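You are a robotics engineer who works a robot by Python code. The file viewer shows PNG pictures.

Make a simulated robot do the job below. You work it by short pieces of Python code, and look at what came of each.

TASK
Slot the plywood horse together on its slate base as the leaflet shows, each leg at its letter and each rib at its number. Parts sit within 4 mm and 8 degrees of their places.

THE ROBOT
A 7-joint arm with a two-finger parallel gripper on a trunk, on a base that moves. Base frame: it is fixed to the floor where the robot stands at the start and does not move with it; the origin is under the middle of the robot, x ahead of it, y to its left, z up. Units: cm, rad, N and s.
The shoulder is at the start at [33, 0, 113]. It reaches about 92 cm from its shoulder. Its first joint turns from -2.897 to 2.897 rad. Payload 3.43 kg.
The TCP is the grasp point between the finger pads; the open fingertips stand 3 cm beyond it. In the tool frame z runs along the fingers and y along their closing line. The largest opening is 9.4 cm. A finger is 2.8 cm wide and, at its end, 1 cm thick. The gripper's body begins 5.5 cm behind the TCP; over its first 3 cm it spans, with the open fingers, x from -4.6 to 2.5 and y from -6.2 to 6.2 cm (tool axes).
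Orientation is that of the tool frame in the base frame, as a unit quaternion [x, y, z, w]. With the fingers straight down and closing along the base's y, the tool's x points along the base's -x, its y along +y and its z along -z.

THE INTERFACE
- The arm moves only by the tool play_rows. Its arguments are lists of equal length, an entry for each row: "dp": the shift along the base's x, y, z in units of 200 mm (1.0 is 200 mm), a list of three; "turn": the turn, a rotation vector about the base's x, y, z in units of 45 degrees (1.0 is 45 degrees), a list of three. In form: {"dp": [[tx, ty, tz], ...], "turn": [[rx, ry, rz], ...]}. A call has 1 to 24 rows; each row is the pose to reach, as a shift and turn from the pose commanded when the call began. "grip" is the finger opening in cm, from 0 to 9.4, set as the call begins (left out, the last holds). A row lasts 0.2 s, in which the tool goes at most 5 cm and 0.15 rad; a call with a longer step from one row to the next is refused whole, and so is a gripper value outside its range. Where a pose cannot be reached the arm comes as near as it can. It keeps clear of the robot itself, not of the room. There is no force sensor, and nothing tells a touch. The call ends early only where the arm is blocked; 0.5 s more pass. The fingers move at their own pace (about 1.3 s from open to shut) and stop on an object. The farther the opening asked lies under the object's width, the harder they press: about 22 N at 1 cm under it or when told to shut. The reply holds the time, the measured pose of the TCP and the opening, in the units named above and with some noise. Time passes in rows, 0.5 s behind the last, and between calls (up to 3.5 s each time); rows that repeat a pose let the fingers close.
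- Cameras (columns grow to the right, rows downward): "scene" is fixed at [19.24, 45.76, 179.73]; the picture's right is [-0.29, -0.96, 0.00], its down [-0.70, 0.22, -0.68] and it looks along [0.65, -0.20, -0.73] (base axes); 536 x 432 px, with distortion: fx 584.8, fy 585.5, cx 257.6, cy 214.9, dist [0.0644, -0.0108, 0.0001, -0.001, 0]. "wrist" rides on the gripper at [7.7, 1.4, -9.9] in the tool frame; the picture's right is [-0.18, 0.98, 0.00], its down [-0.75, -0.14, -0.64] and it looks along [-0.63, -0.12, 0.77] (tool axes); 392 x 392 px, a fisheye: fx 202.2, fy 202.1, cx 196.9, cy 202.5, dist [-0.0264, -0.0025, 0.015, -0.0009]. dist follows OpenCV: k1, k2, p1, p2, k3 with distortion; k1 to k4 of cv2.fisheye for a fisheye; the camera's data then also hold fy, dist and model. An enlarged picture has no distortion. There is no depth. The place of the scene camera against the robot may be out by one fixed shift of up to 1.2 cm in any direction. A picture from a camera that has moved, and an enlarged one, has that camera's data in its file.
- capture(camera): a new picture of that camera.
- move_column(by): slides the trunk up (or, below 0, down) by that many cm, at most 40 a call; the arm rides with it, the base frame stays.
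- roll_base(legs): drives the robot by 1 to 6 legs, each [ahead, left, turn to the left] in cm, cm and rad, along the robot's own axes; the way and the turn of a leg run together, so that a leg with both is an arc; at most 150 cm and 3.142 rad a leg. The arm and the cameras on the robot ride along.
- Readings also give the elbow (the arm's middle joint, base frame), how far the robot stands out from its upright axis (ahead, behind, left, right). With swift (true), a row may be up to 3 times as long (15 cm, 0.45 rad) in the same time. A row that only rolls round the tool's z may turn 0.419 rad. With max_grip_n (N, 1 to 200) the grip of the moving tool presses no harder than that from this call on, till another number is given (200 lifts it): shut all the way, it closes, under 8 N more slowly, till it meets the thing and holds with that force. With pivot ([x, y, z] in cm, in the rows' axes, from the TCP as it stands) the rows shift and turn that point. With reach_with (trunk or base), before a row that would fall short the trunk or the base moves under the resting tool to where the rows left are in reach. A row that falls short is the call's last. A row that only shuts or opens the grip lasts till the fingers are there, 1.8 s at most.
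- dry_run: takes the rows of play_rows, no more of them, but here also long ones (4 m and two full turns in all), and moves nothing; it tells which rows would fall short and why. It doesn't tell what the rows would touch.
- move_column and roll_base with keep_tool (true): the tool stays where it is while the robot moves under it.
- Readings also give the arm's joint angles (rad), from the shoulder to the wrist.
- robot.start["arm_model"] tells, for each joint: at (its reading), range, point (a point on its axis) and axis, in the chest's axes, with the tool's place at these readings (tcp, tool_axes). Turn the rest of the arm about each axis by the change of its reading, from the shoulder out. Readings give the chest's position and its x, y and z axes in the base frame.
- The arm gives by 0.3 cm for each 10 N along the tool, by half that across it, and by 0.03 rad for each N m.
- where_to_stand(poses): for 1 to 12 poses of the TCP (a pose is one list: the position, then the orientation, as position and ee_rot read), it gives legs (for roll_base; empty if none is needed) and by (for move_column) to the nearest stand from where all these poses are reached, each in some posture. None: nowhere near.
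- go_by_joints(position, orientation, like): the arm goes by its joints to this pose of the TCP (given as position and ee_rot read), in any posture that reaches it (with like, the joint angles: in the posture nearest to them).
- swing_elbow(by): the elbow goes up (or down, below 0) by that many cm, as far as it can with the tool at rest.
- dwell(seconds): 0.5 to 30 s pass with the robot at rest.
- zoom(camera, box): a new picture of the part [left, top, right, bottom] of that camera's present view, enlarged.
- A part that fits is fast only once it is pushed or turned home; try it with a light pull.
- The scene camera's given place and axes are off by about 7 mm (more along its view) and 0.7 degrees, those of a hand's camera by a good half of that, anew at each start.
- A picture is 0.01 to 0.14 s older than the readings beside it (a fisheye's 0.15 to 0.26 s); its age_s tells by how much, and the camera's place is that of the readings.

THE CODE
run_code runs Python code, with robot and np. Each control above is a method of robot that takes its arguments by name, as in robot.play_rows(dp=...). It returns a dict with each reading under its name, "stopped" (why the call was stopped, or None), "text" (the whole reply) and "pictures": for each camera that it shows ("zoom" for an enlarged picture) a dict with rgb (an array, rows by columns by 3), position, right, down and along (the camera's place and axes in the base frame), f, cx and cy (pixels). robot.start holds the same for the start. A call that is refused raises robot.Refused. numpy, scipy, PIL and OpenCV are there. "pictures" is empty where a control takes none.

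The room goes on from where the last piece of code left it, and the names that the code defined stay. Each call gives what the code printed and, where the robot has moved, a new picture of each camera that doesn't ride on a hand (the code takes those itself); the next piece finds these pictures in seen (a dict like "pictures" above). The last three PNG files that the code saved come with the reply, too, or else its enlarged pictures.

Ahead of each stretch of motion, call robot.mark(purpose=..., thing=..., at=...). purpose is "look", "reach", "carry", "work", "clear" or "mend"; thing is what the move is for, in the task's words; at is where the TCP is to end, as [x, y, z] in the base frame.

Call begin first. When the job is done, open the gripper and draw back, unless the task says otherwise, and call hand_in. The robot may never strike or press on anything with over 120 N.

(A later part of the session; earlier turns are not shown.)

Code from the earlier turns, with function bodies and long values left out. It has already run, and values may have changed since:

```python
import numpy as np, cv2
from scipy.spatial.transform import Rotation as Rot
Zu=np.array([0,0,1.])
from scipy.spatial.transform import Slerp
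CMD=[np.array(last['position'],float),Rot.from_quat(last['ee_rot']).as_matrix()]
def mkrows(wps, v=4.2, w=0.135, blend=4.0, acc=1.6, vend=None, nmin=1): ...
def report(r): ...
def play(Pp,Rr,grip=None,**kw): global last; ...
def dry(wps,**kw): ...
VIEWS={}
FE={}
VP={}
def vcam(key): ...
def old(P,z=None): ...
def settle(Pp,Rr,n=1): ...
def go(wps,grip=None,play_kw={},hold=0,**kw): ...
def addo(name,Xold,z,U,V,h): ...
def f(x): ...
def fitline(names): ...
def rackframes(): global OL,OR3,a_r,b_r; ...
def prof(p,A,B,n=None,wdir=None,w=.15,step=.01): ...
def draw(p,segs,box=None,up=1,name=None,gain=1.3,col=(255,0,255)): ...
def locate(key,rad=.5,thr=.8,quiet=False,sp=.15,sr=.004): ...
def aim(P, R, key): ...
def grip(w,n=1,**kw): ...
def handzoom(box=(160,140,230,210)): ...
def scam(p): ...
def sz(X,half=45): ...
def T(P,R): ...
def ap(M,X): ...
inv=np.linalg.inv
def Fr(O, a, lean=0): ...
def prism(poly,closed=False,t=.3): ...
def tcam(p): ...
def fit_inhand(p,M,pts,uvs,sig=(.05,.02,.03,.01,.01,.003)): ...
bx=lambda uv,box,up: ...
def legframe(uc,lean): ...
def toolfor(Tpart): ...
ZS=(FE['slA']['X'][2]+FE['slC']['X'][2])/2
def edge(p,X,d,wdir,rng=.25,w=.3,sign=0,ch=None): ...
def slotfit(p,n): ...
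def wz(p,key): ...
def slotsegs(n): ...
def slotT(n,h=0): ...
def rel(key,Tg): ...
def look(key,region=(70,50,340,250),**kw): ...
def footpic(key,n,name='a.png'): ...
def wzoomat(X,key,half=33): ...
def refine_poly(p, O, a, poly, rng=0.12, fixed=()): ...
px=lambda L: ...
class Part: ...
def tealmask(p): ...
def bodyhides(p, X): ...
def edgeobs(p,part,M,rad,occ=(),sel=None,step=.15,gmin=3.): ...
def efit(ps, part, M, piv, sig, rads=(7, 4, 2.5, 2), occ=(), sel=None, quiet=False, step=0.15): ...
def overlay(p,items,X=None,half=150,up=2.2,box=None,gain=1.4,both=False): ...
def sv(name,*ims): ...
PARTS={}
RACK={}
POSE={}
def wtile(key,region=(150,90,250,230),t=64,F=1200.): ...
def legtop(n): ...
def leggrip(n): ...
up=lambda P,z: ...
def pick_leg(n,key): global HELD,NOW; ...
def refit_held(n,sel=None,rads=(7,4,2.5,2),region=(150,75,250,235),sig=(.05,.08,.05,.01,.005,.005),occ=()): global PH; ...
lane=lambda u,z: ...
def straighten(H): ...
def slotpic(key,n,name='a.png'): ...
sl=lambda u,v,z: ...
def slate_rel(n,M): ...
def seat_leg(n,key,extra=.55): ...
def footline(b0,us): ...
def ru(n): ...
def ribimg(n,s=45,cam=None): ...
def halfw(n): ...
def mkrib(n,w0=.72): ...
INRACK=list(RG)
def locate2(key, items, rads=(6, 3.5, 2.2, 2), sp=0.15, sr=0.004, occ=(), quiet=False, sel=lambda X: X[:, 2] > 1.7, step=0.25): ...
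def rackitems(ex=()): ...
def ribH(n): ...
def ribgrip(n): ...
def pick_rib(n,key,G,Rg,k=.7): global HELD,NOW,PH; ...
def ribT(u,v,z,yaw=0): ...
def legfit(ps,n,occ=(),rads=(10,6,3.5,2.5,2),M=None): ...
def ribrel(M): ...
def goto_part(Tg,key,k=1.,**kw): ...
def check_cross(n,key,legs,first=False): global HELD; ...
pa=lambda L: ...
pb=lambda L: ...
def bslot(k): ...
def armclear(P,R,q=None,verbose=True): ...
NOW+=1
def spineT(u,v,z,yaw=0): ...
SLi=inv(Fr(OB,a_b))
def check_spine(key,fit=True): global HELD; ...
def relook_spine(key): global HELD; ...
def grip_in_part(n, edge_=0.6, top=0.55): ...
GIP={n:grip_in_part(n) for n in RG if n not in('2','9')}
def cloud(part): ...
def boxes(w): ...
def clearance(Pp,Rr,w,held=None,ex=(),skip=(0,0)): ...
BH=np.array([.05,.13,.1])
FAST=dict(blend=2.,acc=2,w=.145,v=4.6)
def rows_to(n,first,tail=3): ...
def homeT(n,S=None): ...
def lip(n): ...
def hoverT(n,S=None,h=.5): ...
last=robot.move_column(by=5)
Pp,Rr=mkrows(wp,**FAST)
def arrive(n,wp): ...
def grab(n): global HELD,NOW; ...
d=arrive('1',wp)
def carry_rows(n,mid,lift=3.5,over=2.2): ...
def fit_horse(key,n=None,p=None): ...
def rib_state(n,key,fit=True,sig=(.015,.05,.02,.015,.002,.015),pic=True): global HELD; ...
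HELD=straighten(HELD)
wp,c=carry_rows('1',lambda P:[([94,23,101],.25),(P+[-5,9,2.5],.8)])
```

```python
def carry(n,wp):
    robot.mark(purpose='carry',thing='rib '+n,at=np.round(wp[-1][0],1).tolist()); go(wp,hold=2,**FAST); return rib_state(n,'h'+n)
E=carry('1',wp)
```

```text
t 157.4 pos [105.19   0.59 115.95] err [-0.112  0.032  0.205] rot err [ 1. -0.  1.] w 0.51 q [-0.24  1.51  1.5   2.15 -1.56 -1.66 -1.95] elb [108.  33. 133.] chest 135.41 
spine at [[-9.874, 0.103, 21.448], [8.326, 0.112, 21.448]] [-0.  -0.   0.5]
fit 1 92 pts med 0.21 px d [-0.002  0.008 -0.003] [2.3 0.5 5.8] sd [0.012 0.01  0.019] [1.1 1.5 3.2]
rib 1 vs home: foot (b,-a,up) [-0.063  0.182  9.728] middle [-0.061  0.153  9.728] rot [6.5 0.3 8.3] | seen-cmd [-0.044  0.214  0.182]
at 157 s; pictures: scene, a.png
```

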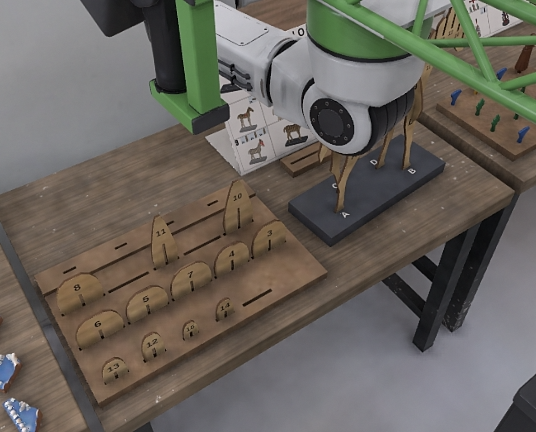

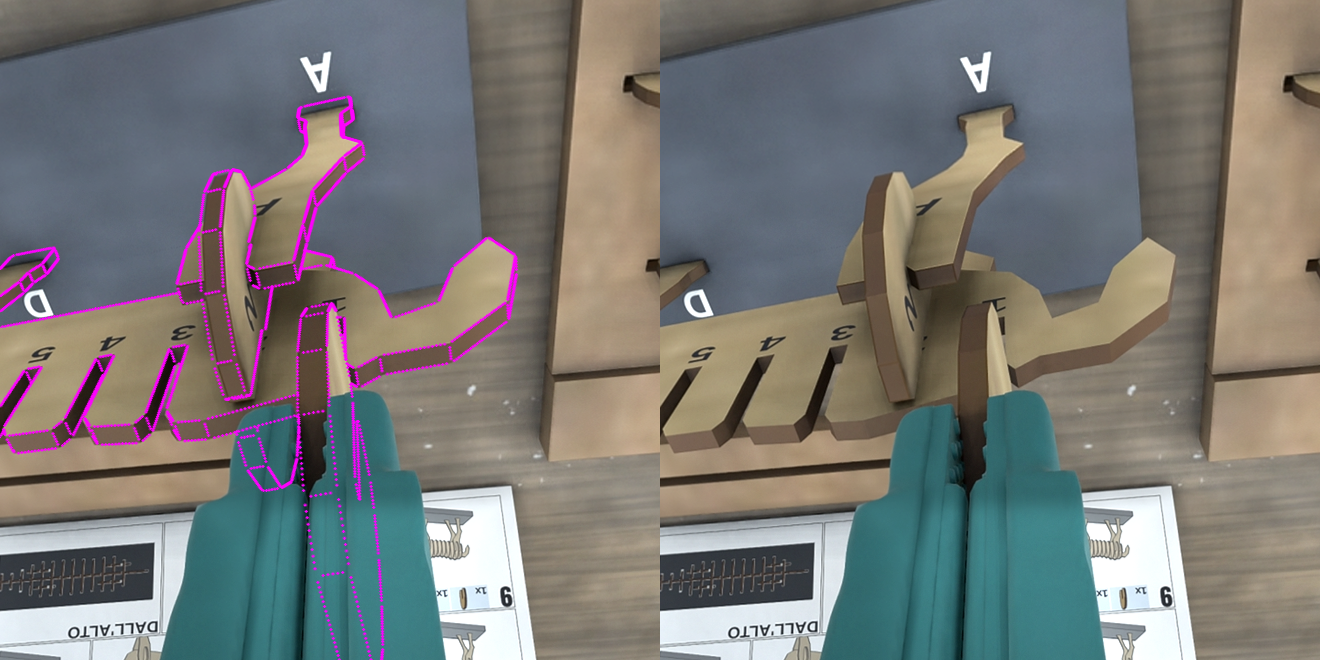

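```python
def lift_T(h): return T([0,0,h],np.eye(3))
def insert1(n,key,k=.75):
    P,R=goto_part(homeT(n)@lift_T(ribH(n)/2-1.2),key,k=k); Ph,_=toolfor(homeT(n))
    robot.mark(purpose='work',thing='rib '+n,at=Ph.round(1).tolist())
    go([(up(P,CMD[0][2]-.6),R,.45),(up(P,P[2]+2.),R,1.0),(P,R,.5)],blend=0,hold=2,acc=.8); return rib_state(n,'i'+n)
def insert2(n,key,k=.85,press=.28):
    P,R=goto_part(homeT(n),key,k=k)
    go([(P+.25*Zu,R,.9),(P-press*Zu,R,.3)],blend=0,hold=2,acc=.8); return rib_state(n,'j'+n,sig=(.03,.05,.04,.015,.01,.015))
E=insert1('1','h1')
```

```text
t 159.9 pos [105.16   0.44 109.42] err [-0.226 -0.097  0.198] rot err [-3. -4.  1.] w 0.51 q [-0.25  1.44  1.63  2.14 -1.42 -1.59 -1.92] elb [107.  33. 130.] chest 134.93 
spine at [[-9.899, 0.105, 21.44], [8.301, 0.1, 21.451]] [ 0.2 -0.6 -0.3]
fit 1 90 pts med 0.21 px d [-0.008 -0.003 -0.006] [ 0.3  1.6 -3. ] sd [0.012 0.011 0.019] [1.2 1.4 3.2]
rib 1 vs home: foot (b,-a,up) [-0.045 -0.022  3.195] middle [-0.038 -0.002  3.195] rot [-4.7  1.5 -3.8] | seen-cmd [-0.073  0.212  0.172]
at 160 s; pictures: scene, a.png
```

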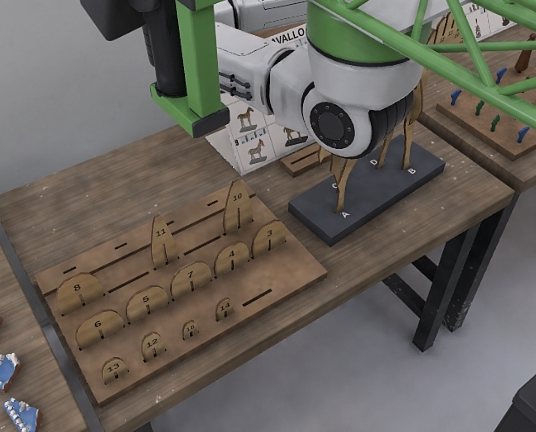

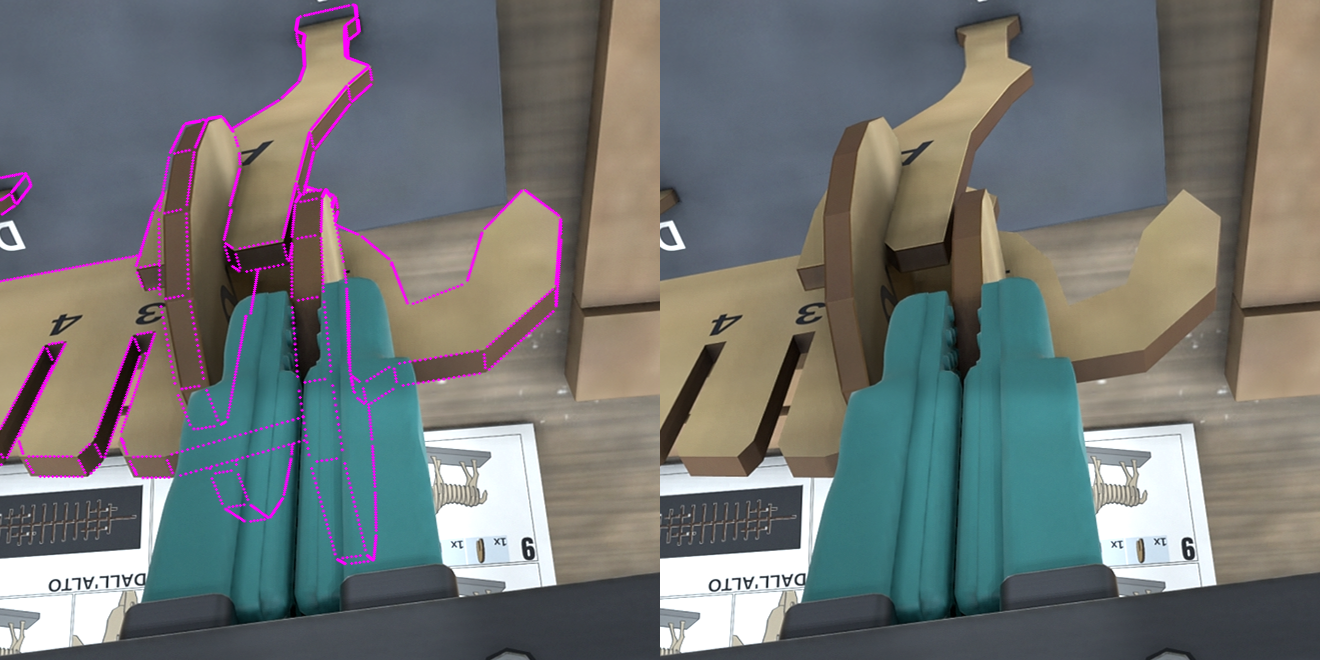

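```python
E=insert2('1','i1',press=.22)
go([(CMD[0]+.5*Zu,None)],v=.35,hold=3); E=rib_state('1','k1',pic=False)
```

```text
t 161.6 pos [105.35   0.6  106.16] err [-0.065  0.049  0.33 ] rot err [  0. -11.  -5.] w 0.51 q [-0.25  1.4   1.7   2.12 -1.34 -1.55 -1.92] elb [107.  33. 128.] chest 134.99 
spine at [[-9.782, 0.254, 21.428], [8.418, 0.131, 21.469]] [ 5.3 -2.3 -6.8]
fit 1 95 pts med 0.20 px d [ 0.017 -0.005  0.009] [0.6 1.  0.6] sd [0.024 0.012 0.035] [1.2 3.1 3.3]
rib 1 vs home: foot (b,-a,up) [-0.009  0.003 -0.015] middle [-0.018 -0.01  -0.015] rot [ 2.9 -2.   3.5] | seen-cmd [0.073 0.103 0.311]
t 162.7 pos [105.31   0.5  106.32] err [-0.105 -0.051 -0.01 ] rot err [ 1. -2. -3.] w 0.51 q [-0.25  1.4   1.7   2.12 -1.35 -1.56 -1.91] elb [107.  33. 128.] chest 134.97 
spine at [[-9.786, 0.236, 21.442], [8.414, 0.13, 21.463]] [ 2.6 -1.2 -5.8]
fit 1 95 pts med 0.20 px d [ 0.003 -0.001  0.001] [ 0.1  0.3 -0.8] sd [0.012 0.011 0.019] [1.1 1.4 3.3]
rib 1 vs home: foot (b,-a,up) [-0.023  0.003  0.128] middle [-0.023 -0.01   0.128] rot [3.  0.1 1.7] | seen-cmd [ 0.067  0.101 -0.021]
at 163 s; pictures: scene, a.png
```

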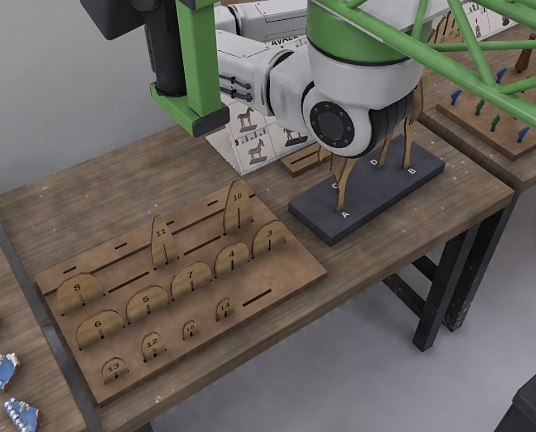

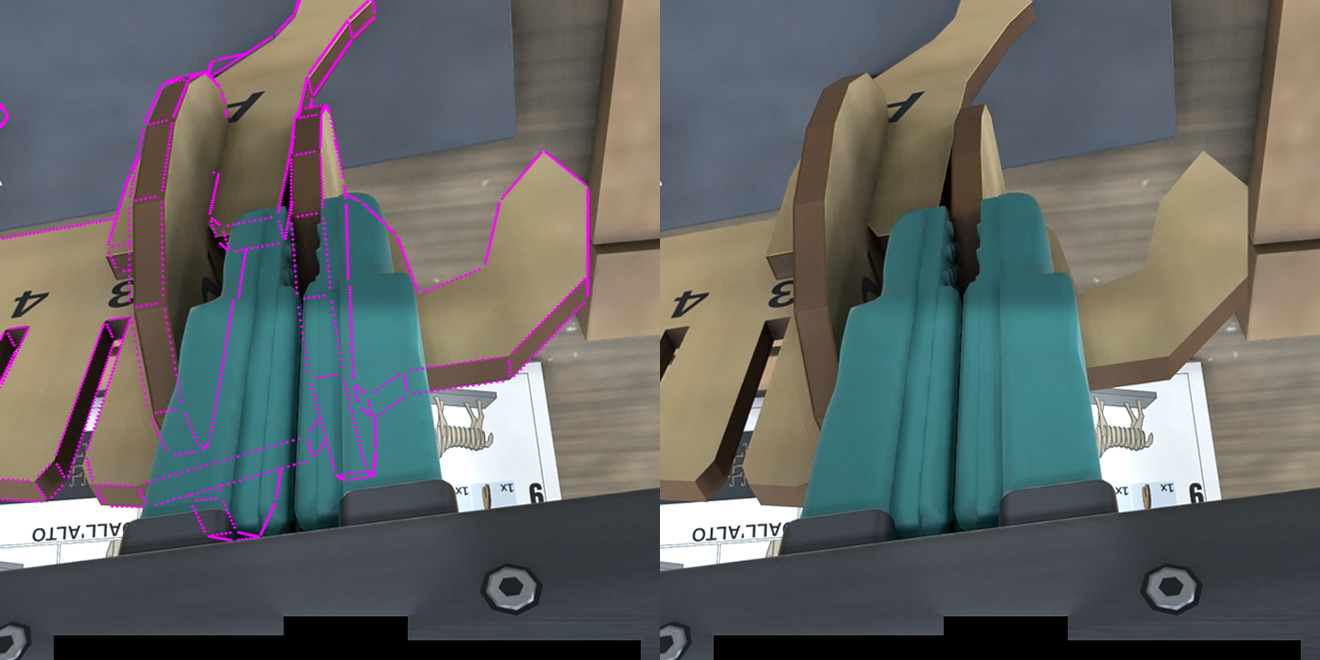

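```python
def release(n,w=1.35,dz=.15):
    POSE[n]=homeT(n); robot.mark(purpose='clear',thing='rib '+n,at=(CMD[0]+5*Zu).round(1).tolist())
    play(np.array([CMD[0]+dz*Zu]*3),np.array([CMD[1]]*3),grip=w); assert last['width']>w-.15
def leave_rows(n2,rise=4.5,mid=None):
    back=-CMD[1][:,2]; Tg=RACK[n2]@GIP[n2]; Rg=Tg[:3,:3]; P1=CMD[0]+rise*back
    first=[(P1,None,2.2)]+[(np.asarray(p,float),Slerp([0,1],Rot.from_matrix([CMD[1],Rg]))(f_).as_matrix(),4.6) for p,f_ in (mid(P1) if mid else [])]
    wp=rows_to(n2,first); Pp,Rr=mkrows(wp,**FAST); clearance(Pp,Rr,1.35,skip=(0,0)); c=clearance(Pp,Rr,1.35,skip=(3,3)); dry(wp,**FAST); return wp,c
go([(CMD[0]-.35*Zu,None)],v=.35); release('1',dz=.1)
BR=np.array([-.15,.02,.1]); BH=np.array([-.02,.18,.16])
wp,c=leave_rows('3',mid=lambda P1:[(P1+[-4,10,0],.4)])
```

```text
t 163.2 pos [105.24   0.44 106.08] err [-0.175 -0.111  0.1  ] rot err [-1. -5. -3.] w 0.51 q [-0.25  1.4   1.7   2.12 -1.34 -1.56 -1.91] elb [107.  33. 128.] chest 134.99 
t 164.3 pos [105.29   0.44 106.06] err [-0.125 -0.111 -0.02 ] rot err [ 4.  2. -3.] w 1.4 q [-0.25  1.4   1.7   2.11 -1.35 -1.56 -1.91] elb [107.  33. 128.] chest 134.97 
19 rows; clearance {'tip': (0.24, '3', 18.7), 'fing': (0.11, '2', 0.0), 'body': (4.06, '10', 18.7), 'housing': (4.74, '10', 18.7), 'camera': (5.09, '10', 18.7)}
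19 rows; clearance {'tip': (1.62, 'S', 3.0), 'fing': (4.14, '2', 3.0), 'body': (6.58, '10', 15.9), 'housing': (8.92, '10', 15.9), 'camera': (8.57, '10', 15.9)}
19 rows: every row is in reach
at 164 s; pictures: scene
```

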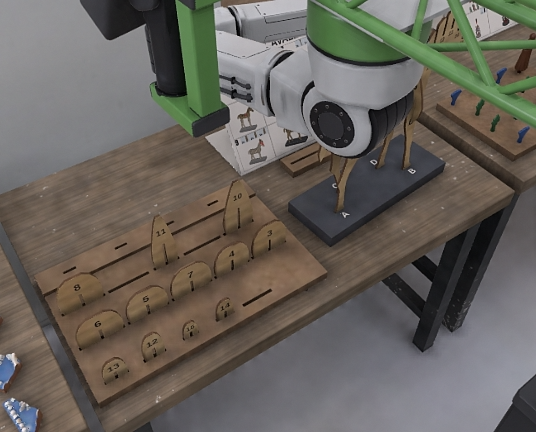

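```python
def ok(d): return abs(d[0])<.17 and abs(d[1])<.27 and abs(d[2])<.2
d=arrive('3',wp)
if ok(d):
    grab('3'); HELD=straighten(HELD)
    wp,c=carry_rows('3',lambda P:[([98,19,104],.3),(P+[-6,8,2.7],.8)])
```

```text
t 168.6 pos [98.79 21.64 87.46] err [-0.343 -0.15  -0.094] rot err [-1. -2. -1.] w 1.4 q [-0.91  1.33  2.28  2.11 -0.95 -1.13  0.2 ] elb [ 88.  49. 124.] chest 135.15 
p3 393 edge pts med 0.25 4 marks; pos [98.821 21.807 87.721] vs reading [0.075 0.047 0.179] [-1.   0.6  0.9] vs cmd [-0.312  0.017  0.168] [-1.6 -1.9  1.1] sd [0.005 0.004 0.01 ]
fit 3 122 pts med 0.02 px d [ 0.004 -0.001 -0.   ] [-1.7  0.3  2.6] sd [0.015 0.018 0.027] [1.4 1.7 2.5]
fingers vs plan (along, across, up) [-0.051 -0.168  0.067] [ 3.  -2.4 -1.5]
t 169.6 pos [98.98 21.75 87.63] err [-0.153 -0.04   0.076] rot err [-1. -2. -2.] w 0.47 q [-0.91  1.33  2.28  2.11 -0.95 -1.13  0.2 ] elb [ 88.  49. 124.] chest 135.15 
g3 323 edge pts med 0.25 4 marks; pos [98.917 21.841 87.763] vs reading [-0.031 -0.004  0.08 ] [-0.6 -0.5  1. ] vs cmd [-0.216  0.051  0.209] [-1.3 -3.9  0.7] sd [0.005 0.005 0.011]
fit 3 94 pts med 0.24 px d [ 0.006 -0.051 -0.011] [-0.5 -0.5 -4.1] sd [0.018 0.011 0.027] [1.8 1.9 7.3]
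TCP in rib [-2.083 -0.015 11.007] plan [-2.02   0.    10.887]
16 rows; clearance {'tip': (2.66, '4', 0.0), 'fing': (3.94, '4', 0.0), 'body': (4.06, '10', 0.0), 'housing': (4.46, '10', 0.0), 'camera': (4.91, '10', 0.0), 'held': (0.85, 'S', 16.0)}
16 rows; clearance {'tip': (4.48, '4', 2.0), 'fing': (6.54, '4', 2.0), 'body': (5.31, '10', 2.0), 'housing': (7.31, '10', 2.0), 'camera': (7.19, '10', 2.0), 'held': (1.51, '4', 2.0)}
16 rows: every row is in reach
at 170 s; pictures: scene, a.png
```

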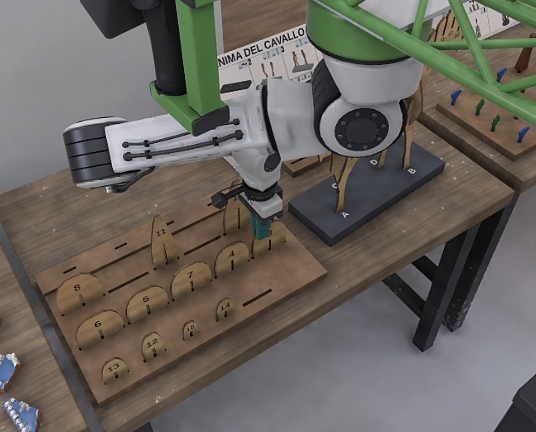

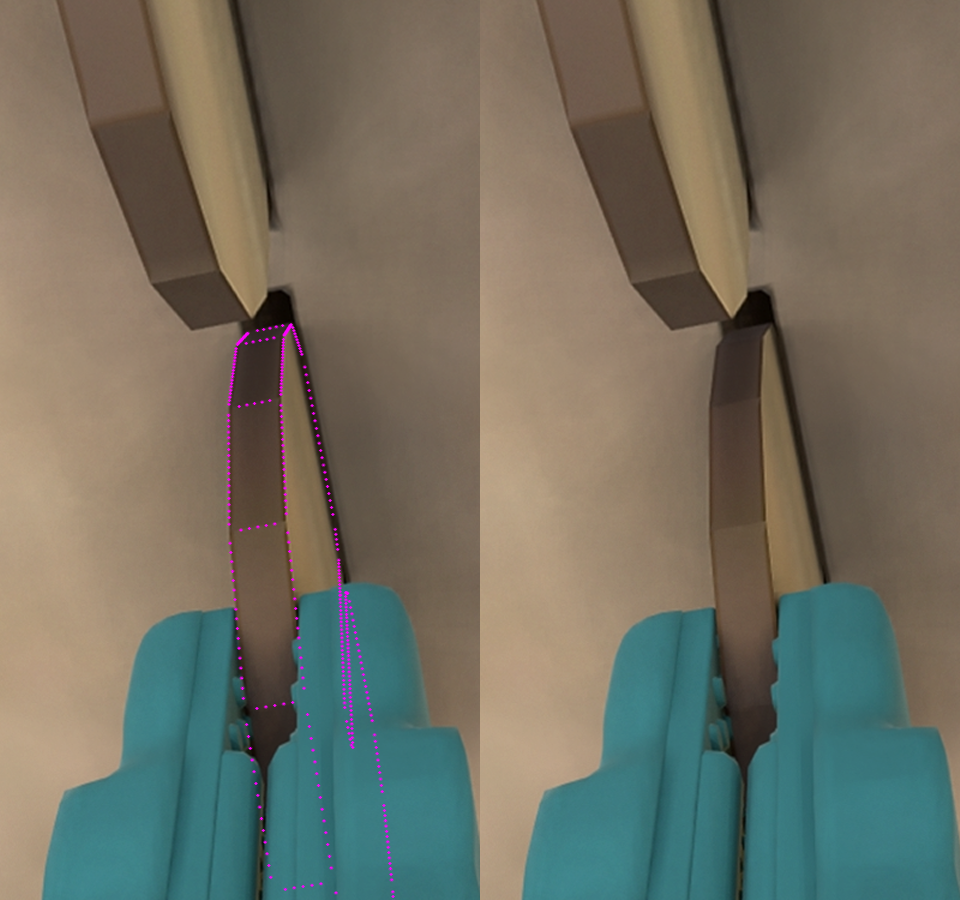

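```python
def place(n,wp,w=1.35,press=.22):
    E=carry(n,wp); mid=ap(E,[0,0,ribH(n)/2])
    if max(np.abs(E[:2,3]).max(),np.abs(mid[:2]).max())>.42 or Rot.from_matrix(E[:3,:3]).magnitude()>.03: print('too far off'); return False
    E=insert1(n,'h'+n); Pv=VP['i'+n][0]; Pc=VIEWS['i'+n]['cmd'][0]
    if abs(E[2,3]-(ribH(n)/2-1.2))>.3 or (Pv-Pc)[2]>.42 or np.abs(E[:2,3]).max()>.12 or Rot.from_matrix(E[:3,:3]).magnitude()>.025: print('not in'); return False
    E=insert2(n,'i'+n,press=press)
    if abs(E[2,3])>.12: print('not home'); return False
    release(n,w); return True
if place('3',wp):
    wp,c=leave_rows('4',mid=lambda P1:[(P1+[-6,9,0],.35)])
```

```text
t 173.5 pos [107.43  -4.56 117.92] err [ 0.111 -0.207  0.067] rot err [ 1. -3. -3.] w 0.47 q [-0.09  1.61  1.48  2.   -1.63 -1.64 -1.94] elb [109.  28. 136.] chest 134.58 
spine at [[-9.908, 0.134, 21.453], [8.292, 0.111, 21.452]] [ 1.2  0.1 -1.2]
fit 3 136 pts med 0.24 px d [ 0.003  0.029 -0.002] [-6.4 -0.2  3.9] sd [0.011 0.006 0.018] [0.6 1.1 1.5]
rib 3 vs home: foot (b,-a,up) [ 0.325 -0.422 10.961] middle [ 0.3   -0.387 10.961] rot [-6.8 -4.8 -3.1] | seen-cmd [0.27  0.002 0.114]
too far off
at 174 s; pictures: scene, a.png
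```

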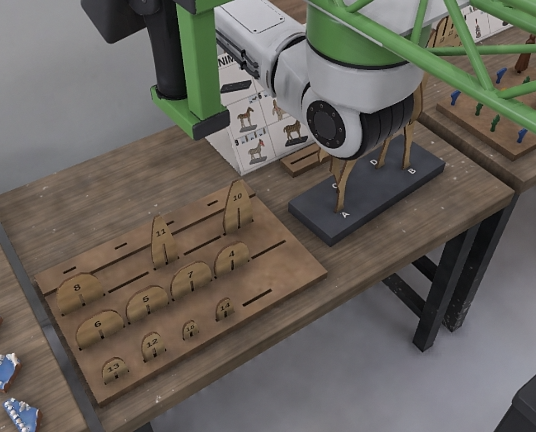

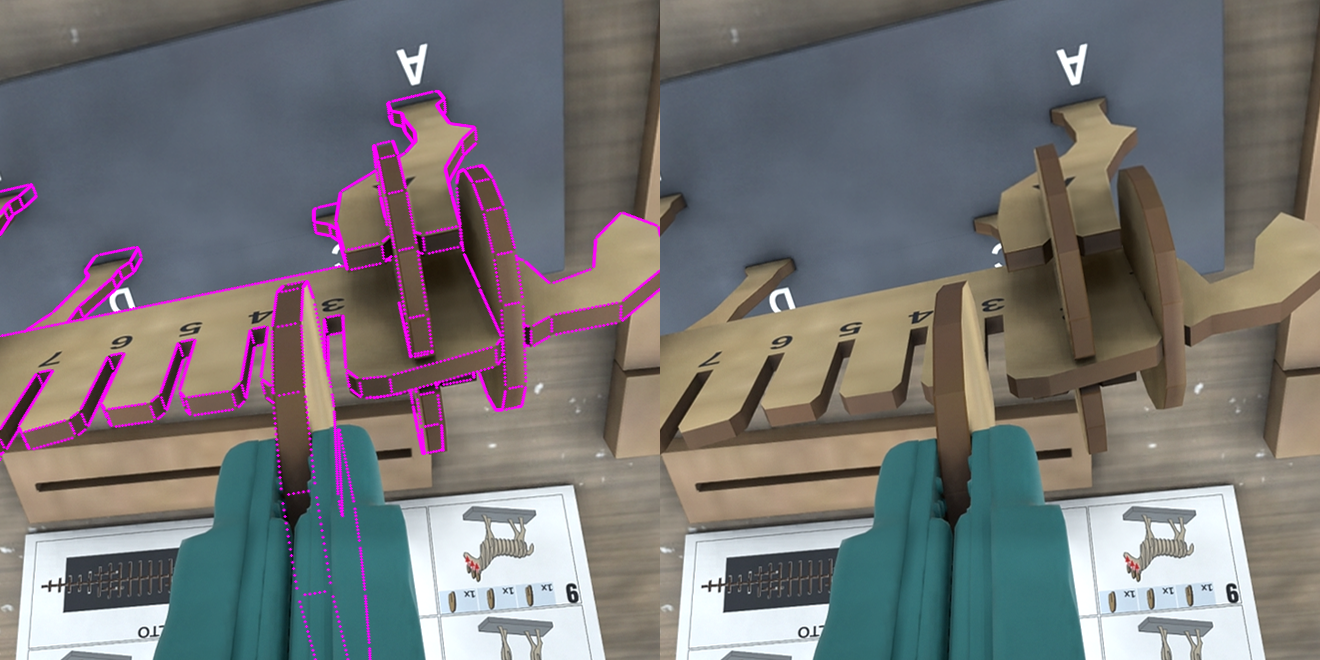

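```python
import inspect
P,R=goto_part(hoverT('3'),'h3',k=.8); print(P-CMD[0])
robot.mark(purpose='carry',thing='rib 3',at=toolfor(homeT('3'))[0].round(1).tolist())
go([(P,R)],v=.4,hold=2); E=rib_state('3','h3'); print(SLi(POSE['S'][:3,3]) if callable(SLi) else '')
```

```text
[-0.325  0.216  0.082]
t 174.4 pos [107.19  -4.22 118.01] err [ 0.196 -0.083  0.075] rot err [-2. -1.  2.] w 0.47 q [-0.1   1.6   1.48  2.01 -1.64 -1.64 -1.95] elb [110.  29. 136.] chest 134.59 
spine at [[-9.903, 0.137, 21.453], [8.297, 0.116, 21.436]] [ 1.   0.9 -1.2]
fit 3 137 pts med 0.23 px d [ 0.002  0.002 -0.001] [-0.2 -0.4  1.2] sd [0.011 0.007 0.019] [0.6 1.2 1.6]
rib 3 vs home: foot (b,-a,up) [ 0.12   0.078 11.076] middle [ 0.135  0.087 11.076] rot [-1.8  2.8  7. ] | seen-cmd [0.338 0.117 0.163]
at 174 s; pictures: scene, a.png
```

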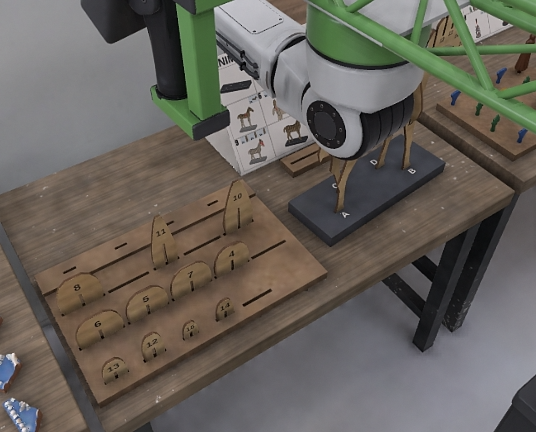

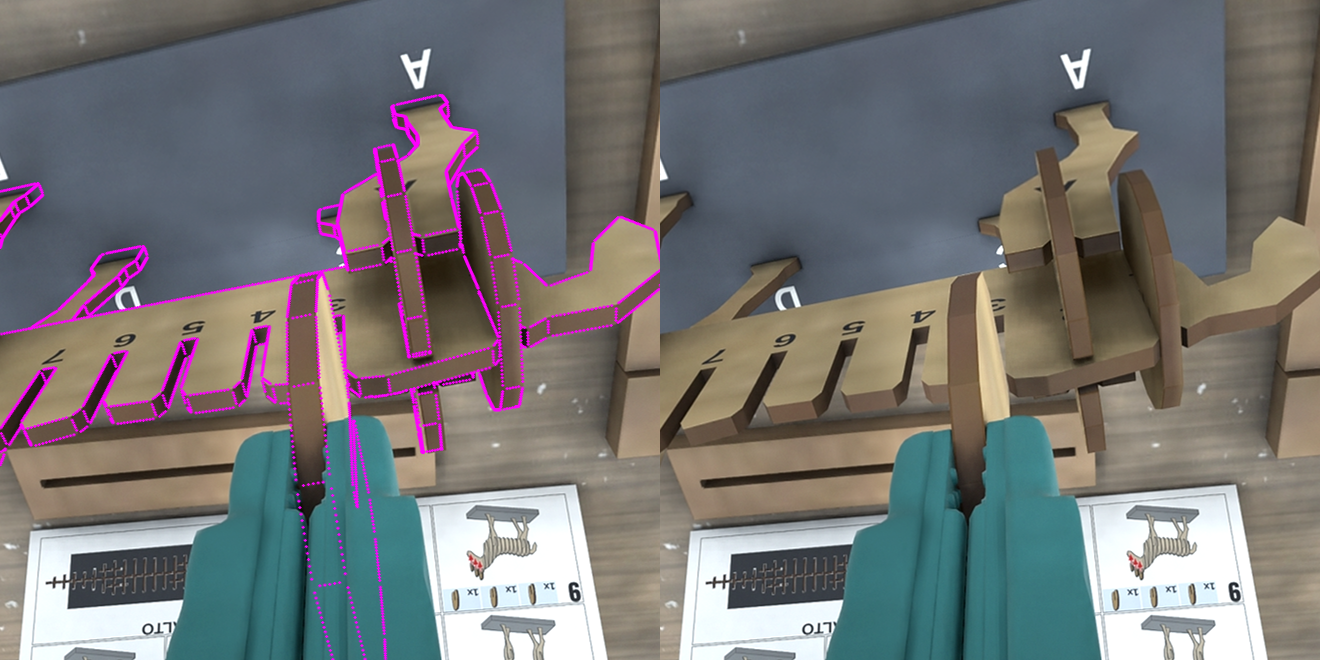

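```python
n='3'
E=insert1(n,'h3'); print(ribH(n)/2-1.2, VP['i3'][0]-VIEWS['i3']['cmd'][0])
```

```text
t 177.1 pos [106.98  -4.08 110.77] err [ 0.008  0.152 -0.097] rot err [-4.  1.  0.] w 0.47 q [-0.1   1.51  1.61  2.02 -1.5  -1.56 -1.94] elb [109.  29. 132.] chest 134.59 
spine at [[-10.042, -0.04, 21.476], [8.158, 0.013, 21.464]] [3.7 0.6 2.9]
fit 3 133 pts med 0.22 px d [-0.001 -0.001 -0.003] [-0.5  0.2 -2. ] sd [0.011 0.007 0.018] [0.6 1.  1.8]
rib 3 vs home: foot (b,-a,up) [-0.01  -0.006  3.986] middle [0.02  0.013 3.986] rot [-3.7  5.8 -8.2] | seen-cmd [0.056 0.209 0.167]
3.973336886645356 [0.056 0.209 0.167]
at 177 s; pictures: scene, a.png
```

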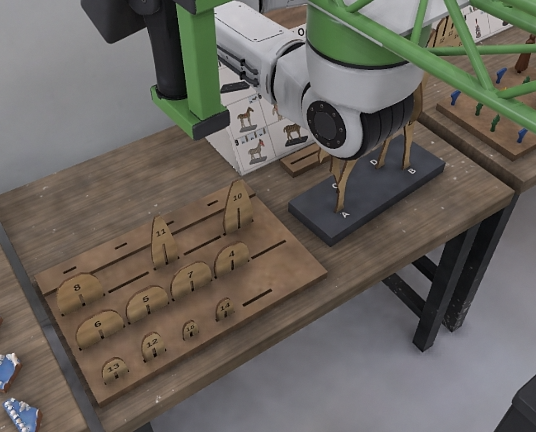

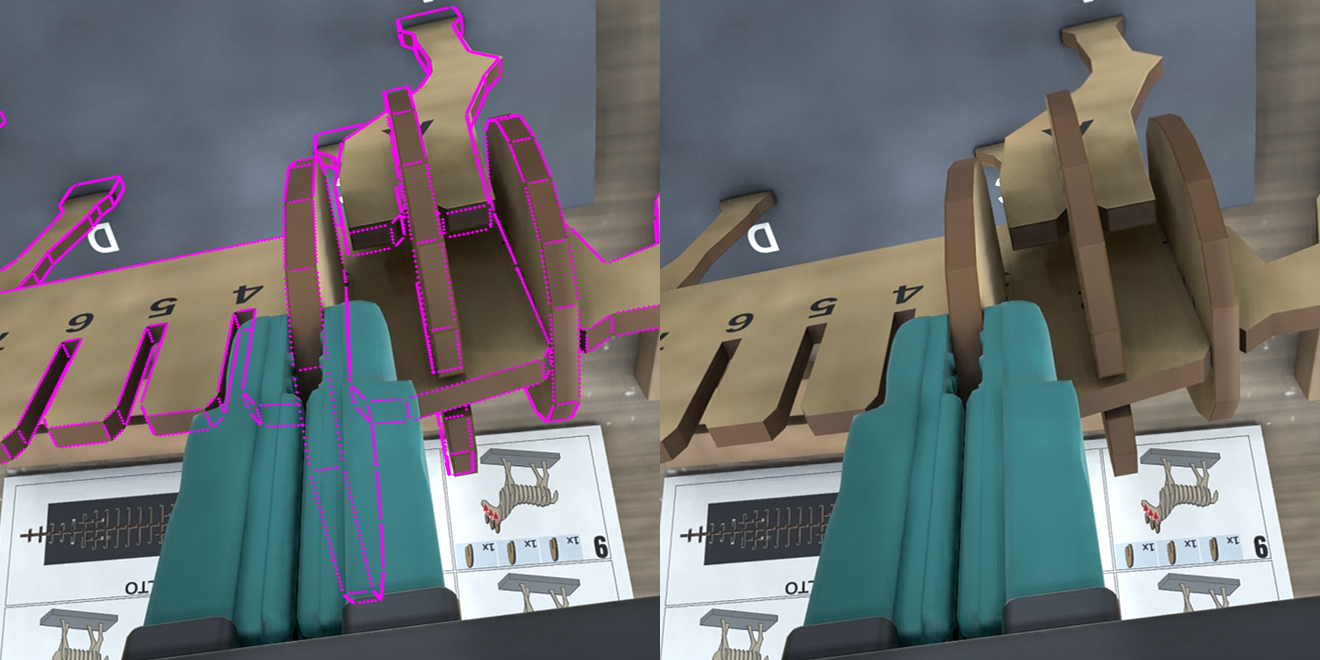

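```python
E=insert2('3','i3',press=.22)
```

```text
t 179.0 pos [107.01  -4.04 106.92] err [0.047 0.221 0.246] rot err [-6. -3. -2.] w 0.47 q [-0.1   1.45  1.68  2.   -1.41 -1.53 -1.94] elb [109.  29. 130.] chest 134.6 
spine at [[-10.051, 0.095, 21.438], [8.149, 0.096, 21.465]] [ 0.9 -1.5  0. ]
fit 3 104 pts med 0.22 px d [ 0.001  0.003 -0.004] [-0.2 -0.1  1.4] sd [0.019 0.011 0.033] [0.8 1.5 3.5]
rib 3 vs home: foot (b,-a,up) [ 0.022  0.028 -0.012] middle [-0.008  0.025 -0.012] rot [ 0.6 -5.8  3.1] | seen-cmd [0.126 0.252 0.315]
at 179 s; pictures: scene, a.png
```

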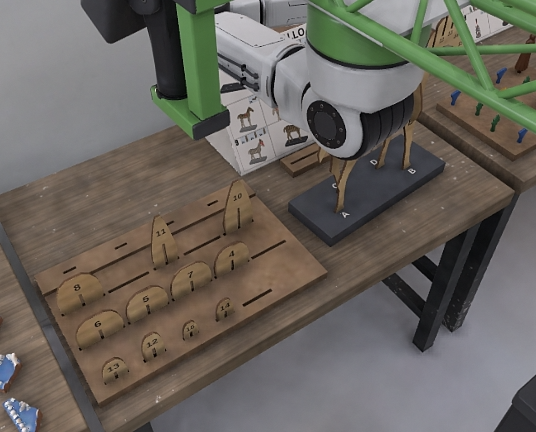

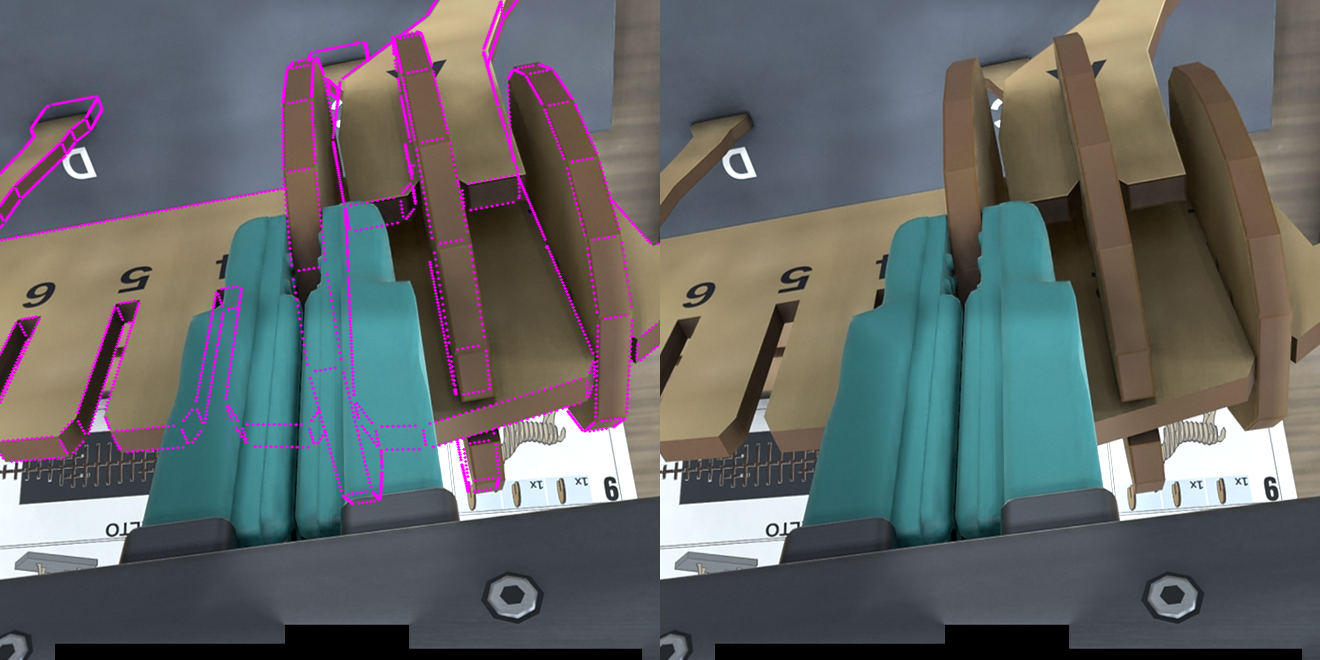

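```python
release('3')
S0=spineT(-9.92,.11,ZS+16.45); print(S0[:3,3],POSE['S'][:3,3])
BH=np.array([.14,.1,.13])
for k in INRACK: print(k,(RACK[k]@GIP[k])[:3,3].round(1), 'hover',(hoverT(k)@GIP[k])[:3,3].round(1),'H',round(ribH(k),2),'GIP',GIP[k][:3,3].round(2))
wp,c=leave_rows('4', mid=lambda P1:[(P1+[-6,9,0],.35)])
for w in wp: print(np.round(w[0],1))
sv('a.png',seen['scene']['rgb'])
```

```text
t 179.9 pos [106.87  -4.11 106.83] err [-0.093  0.151  0.006] rot err [-6. -3. -2.] w 1.41 q [-0.1   1.44  1.68  2.   -1.4  -1.53 -1.95] elb [109.  28. 130.] chest 134.59 
[108.167  -0.915  96.003] [108.111  -0.804  95.991]
8 [96.3 64.2 87.7] hover [111.  -16.4 118.8] H 10.99 GIP [-3.15  0.   10.9 ]
11 [101.8  45.7  90. ] hover [113.8 -23.7 130. ] H 16.93 GIP [-3.15  0.   13.2 ]
10 [107.2  27.6  91.4] hover [112.9 -21.3 128.9] H 16.59 GIP [-3.15  0.   14.63]
6 [87.5 60.3 86.7] hover [110.1 -11.2 115.9] H 9.37 GIP [-2.02  0.    9.91]
5 [90.4 50.5 86.8] hover [109.1  -8.8 116. ] H 9.47 GIP [-2.02  0.   10.01]
7 [93.3 40.8 87.3] hover [111.  -13.6 117.1] H 9.97 GIP [-2.02  0.   10.51]
4 [96.2 31.2 87. ] hover [108.1  -6.4 116.6] H 9.72 GIP [-2.02  0.   10.26]
13 [78.1 58.7 85. ] hover [116.8 -28.1 126.8] H 7.69 GIP [-2.02  0.    8.23]
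12 [80.3 51.1 86.4] hover [115.9 -25.7 129.8] H 9.08 GIP [-2.02  0.    9.62]
15 [82.6 43.4 83.5] hover [118.8 -32.9 120.6] H 6.22 GIP [-2.02  0.    6.76]
14 [84.9 35.7 84.5] hover [117.8 -30.5 124.7] H 7.2 GIP [-2.02  0.    7.74]
19 rows; clearance {'tip': (0.18, '3', 0.0), 'fing': (0.29, '3', 0.0), 'body': (5.48, '10', 18.7), 'housing': (5.56, '10', 18.7), 'camera': (4.22, '11', 18.7)}
19 rows; clearance {'tip': (1.91, '2', 3.3), 'fing': (4.6, 'S', 3.0), 'body': (7.54, '10', 15.9), 'housing': (9.11, '10', 15.9), 'camera': (7.43, '11', 15.9)}
19 rows: every row is in reach
[106.9  -4.3 111.3]
[100.9   4.7 111.3]
[96.3 31.2 96.4]
[96.3 31.2 89.9]
[96.3 31.2 86.9]
at 180 s; pictures: scene, a.png
```

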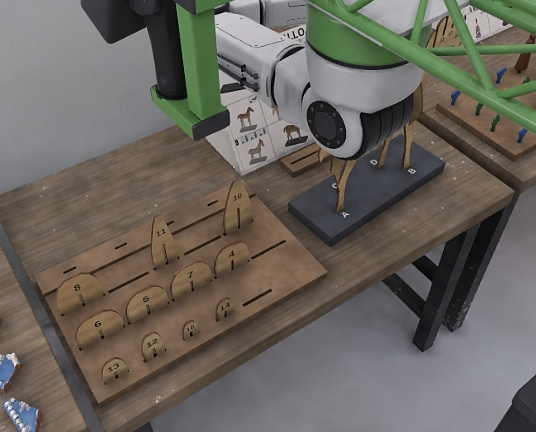

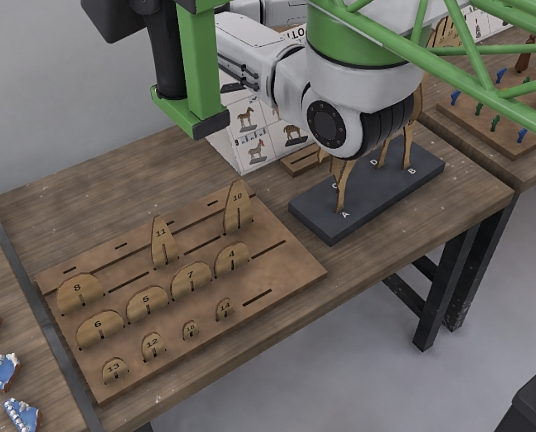

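```python
def carry_rows(n,mid,lift=3.5,over=2.2):
    P,R=toolfor(hoverT(n,S0)); P=P-BH
    wp=[(CMD[0]+lift*Zu,None,2.0)]+[(np.asarray(p,float),Slerp([0,1],Rot.from_matrix([CMD[1],R]))(f_).as_matrix(),4.6) for p,f_ in mid(P)]+[(P+over*Zu,R,4.6),(P,R,1.3)]
    Pp,Rr=mkrows(wp,**FAST); c=clearance(Pp,Rr,.6,held=n,skip=(0,0)); clearance(Pp,Rr,.6,held=n,skip=(2,2)); dry(wp,**FAST); return wp,c
n='4'
d=arrive(n,wp)
if ok(d):
    grab(n); HELD=straighten(HELD); wp,c=carry_rows(n, lambda P:[([98,19,106],.3),(P+[-6,8,2.7],.8)])
```

```text
t 184.2 pos [96.22 31.22 86.88] err [-0.118  0.058 -0.048] rot err [0. 0. 1.] w 1.41 q [-1.31  1.3   2.24  2.07 -0.97 -1.16  0.65] elb [ 74.  51. 122.] chest 134.48 
few marks []
p4 535 edge pts med 0.26 0 marks; pos [96.194 31.174 87.064] vs reading [ 0.016 -0.083  0.108] [-1.5 -0.3  0.5] vs cmd [-0.144  0.012  0.136] [-1.3 -2.4  1. ] sd [0.003 0.003 0.011]
fit 4 124 pts med 0.02 px d [0.023 0.001 0.002] [-0.5  0.2  2.5] sd [0.014 0.016 0.027] [1.4 1.6 2.1]
fingers vs plan (along, across, up) [-0.016  0.002  0.033] [ 2.4 -2.1 -1.4]
t 185.0 pos [96.23 31.24 86.85] err [-0.108  0.078 -0.078] rot err [ 0. -3.  1.] w 0.49 q [-1.31  1.3   2.24  2.07 -0.97 -1.16  0.65] elb [ 74.  51. 122.] chest 134.48 
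few marks []
g4 466 edge pts med 0.26 0 marks; pos [96.186 31.232 86.978] vs reading [-0.004 -0.045  0.047] [-1.3  0.2  0.1] vs cmd [-0.153  0.07   0.05 ] [-0.9 -3.4  0.7] sd [0.004 0.004 0.013]
fit 4 84 pts med 0.09 px d [-0.006  0.031 -0.009] [-1.9  0.1 -0.4] sd [0.017 0.012 0.026] [1.9 1.8 8.7]
TCP in rib [-2.088 -0.019 10.218] plan [-2.02   0.    10.261]
17 rows; clearance {'tip': (2.33, '7', 0.0), 'fing': (3.46, '7', 0.0), 'body': (5.39, '10', 0.0), 'housing': (5.37, '10', 0.0), 'camera': (4.12, '11', 0.0), 'held': (0.76, 'S', 17.0)}
17 rows; clearance {'tip': (4.19, '7', 2.0), 'fing': (5.97, '7', 2.0), 'body': (6.32, '10', 2.0), 'housing': (7.46, '10', 2.0), 'camera': (6.08, '11', 2.0), 'held': (0.91, 'S', 10.5)}
17 rows: every row is in reach
at 185 s; pictures: scene, a.png
```

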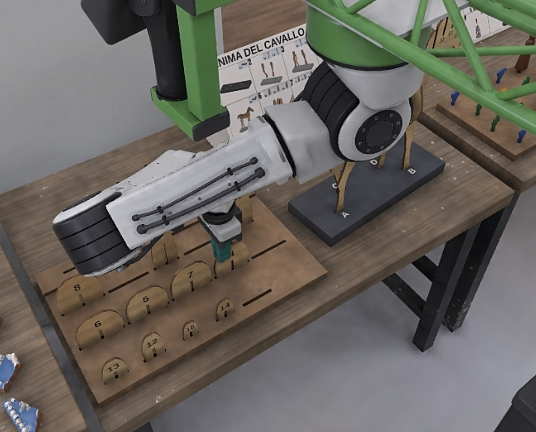

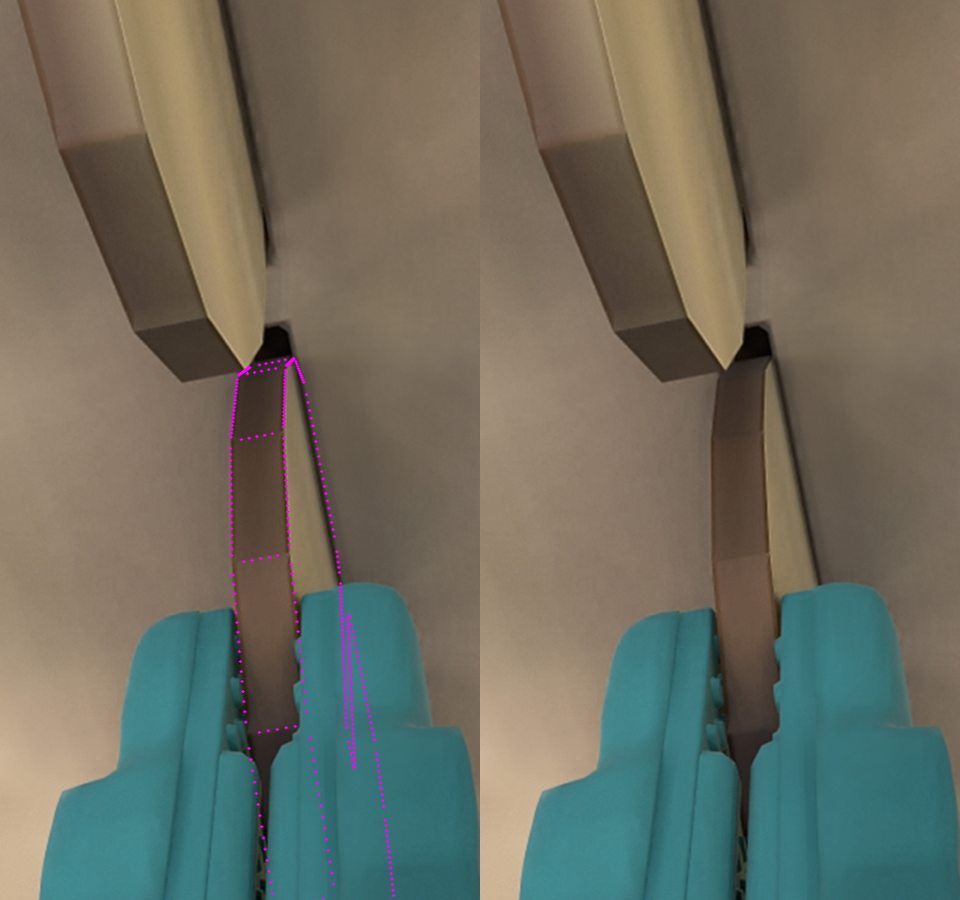

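```python
wp,c=carry_rows(n, lambda P:[([97.5,21,107],.3),(P+[-5.5,8,4],.8)],over=2.6)
sv('a.png',seen['scene']['rgb'][:50,:50])
```

```text
18 rows; clearance {'tip': (2.33, '7', 0.0), 'fing': (3.46, '7', 0.0), 'body': (5.39, '10', 0.0), 'housing': (5.37, '10', 0.0), 'camera': (4.12, '11', 0.0), 'held': (1.09, 'S', 17.7)}
18 rows; clearance {'tip': (4.03, '7', 2.0), 'fing': (5.8, '7', 2.0), 'body': (6.33, '10', 2.0), 'housing': (7.41, '10', 2.0), 'camera': (5.97, '11', 2.0), 'held': (1.62, '7', 2.0)}
18 rows: every row is in reach
at 185 s; pictures: scene, a.png
```

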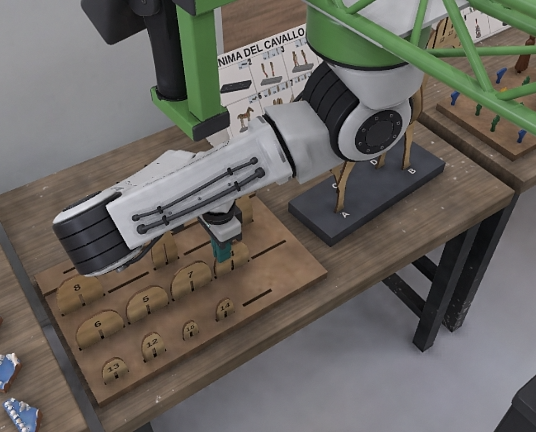

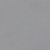

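```python
print(place('4',wp))
```

```text
t 189.1 pos [107.72  -6.63 116.22] err [-0.302 -0.011 -0.262] rot err [ 1.  2. -5.] w 0.49 q [-0.02  1.54  1.48  1.94 -1.58 -1.66 -1.95] elb [111.  26. 134.] chest 134.6 
spine at [[-9.884, 0.125, 21.445], [8.316, 0.118, 21.436]] [ 0.1  0.5 -0.4]
fit 4 126 pts med 0.24 px d [ 0.003  0.011 -0.003] [-4.   0.5 -1.3] sd [0.011 0.008 0.018] [0.8 1.3 2. ]
rib 4 vs home: foot (b,-a,up) [-0.169  0.119 10.177] middle [-0.154  0.124 10.177] rot [-0.9  3.2 -3.6] | seen-cmd [-0.011  0.133 -0.087]
t 191.8 pos [107.95  -6.72 109.85] err [-0.246 -0.062 -0.088] rot err [-1.  4.  3.] w 0.49 q [-0.03  1.46  1.59  1.94 -1.46 -1.59 -1.94] elb [110.  26. 130.] chest 134.26 
spine at [[-9.892, 0.152, 21.433], [8.308, 0.1, 21.449]] [-0.5 -0.9 -2.9]
fit 4 120 pts med 0.20 px d [ 0.002  0.002 -0.004] [-0.2  0.3  0.8] sd [0.011 0.008 0.018] [0.8 1.3 2.1]
rib 4 vs home: foot (b,-a,up) [ 0.003 -0.019  3.674] middle [ 0.015 -0.017  3.674] rot [-0.4  2.5  7.7] | seen-cmd [ 0.038  0.11  -0.046]
t 193.5 pos [108.    -6.69 106.26] err [-0.164 -0.063  0.227] rot err [-3. -3. -0.] w 0.49 q [-0.04  1.42  1.66  1.92 -1.39 -1.54 -1.93] elb [110.  26. 128.] chest 134.33 
spine at [[-9.935, 0.212, 21.428], [8.265, 0.13, 21.453]] [ 1.4 -1.3 -4.5]
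fit 4 117 pts med 0.24 px d [ 0.009 -0.005 -0.01 ] [ 1.   1.5 -0.7] sd [0.02  0.011 0.033] [1.  1.9 2.4]
rib 4 vs home: foot (b,-a,up) [ 0.002 -0.041 -0.042] middle [-0.004 -0.022 -0.042] rot [-3.9 -1.1 -0.1] | seen-cmd [0.036 0.15  0.14 ]
t 194.7 pos [107.91  -6.54 106.08] err [-0.254  0.087 -0.103] rot err [-3. -3. -0.] w 1.4 q [-0.04  1.42  1.66  1.93 -1.39 -1.54 -1.93] elb [110.  26. 128.] chest 134.32 
True
at 195 s; pictures: scene, a.png
```

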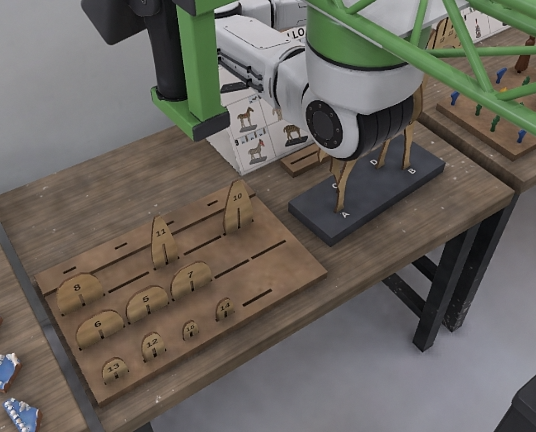

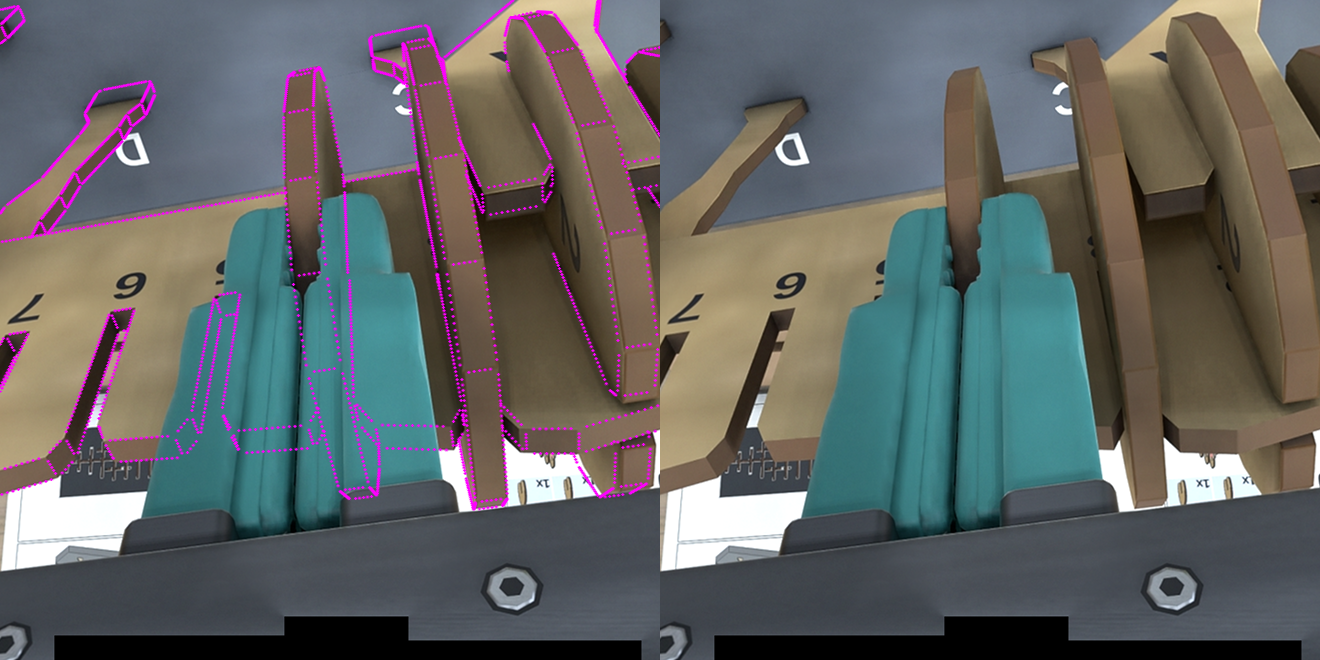

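```python
BH=np.array([.08,.12,.02])
n='5'
wp,c=leave_rows(n, mid=lambda P1:[(P1+[-6,11,0.5],.25)])
for w in wp: print(np.round(w[0],1))
sv('a.png',seen['scene']['rgb'][:50,:50])
```

```text
22 rows; clearance {'tip': (0.24, '5', 21.8), 'fing': (0.26, '3', 0.0), 'body': (5.05, 'S', 0.0), 'housing': (6.34, '11', 21.8), 'camera': (7.87, '8', 21.8)}
22 rows; clearance {'tip': (1.39, 'S', 3.0), 'fing': (4.0, 'S', 3.0), 'body': (7.98, '11', 19.0), 'housing': (9.0, '11', 19.0), 'camera': (12.22, '8', 19.0)}
22 rows: every row is in reach
[108.1  -6.6 110.7]
[102.1   4.4 111.2]
[90.6 50.5 96.2]
[90.6 50.5 89.7]
[90.6 50.5 86.7]
at 195 s; pictures: scene, a.png
```

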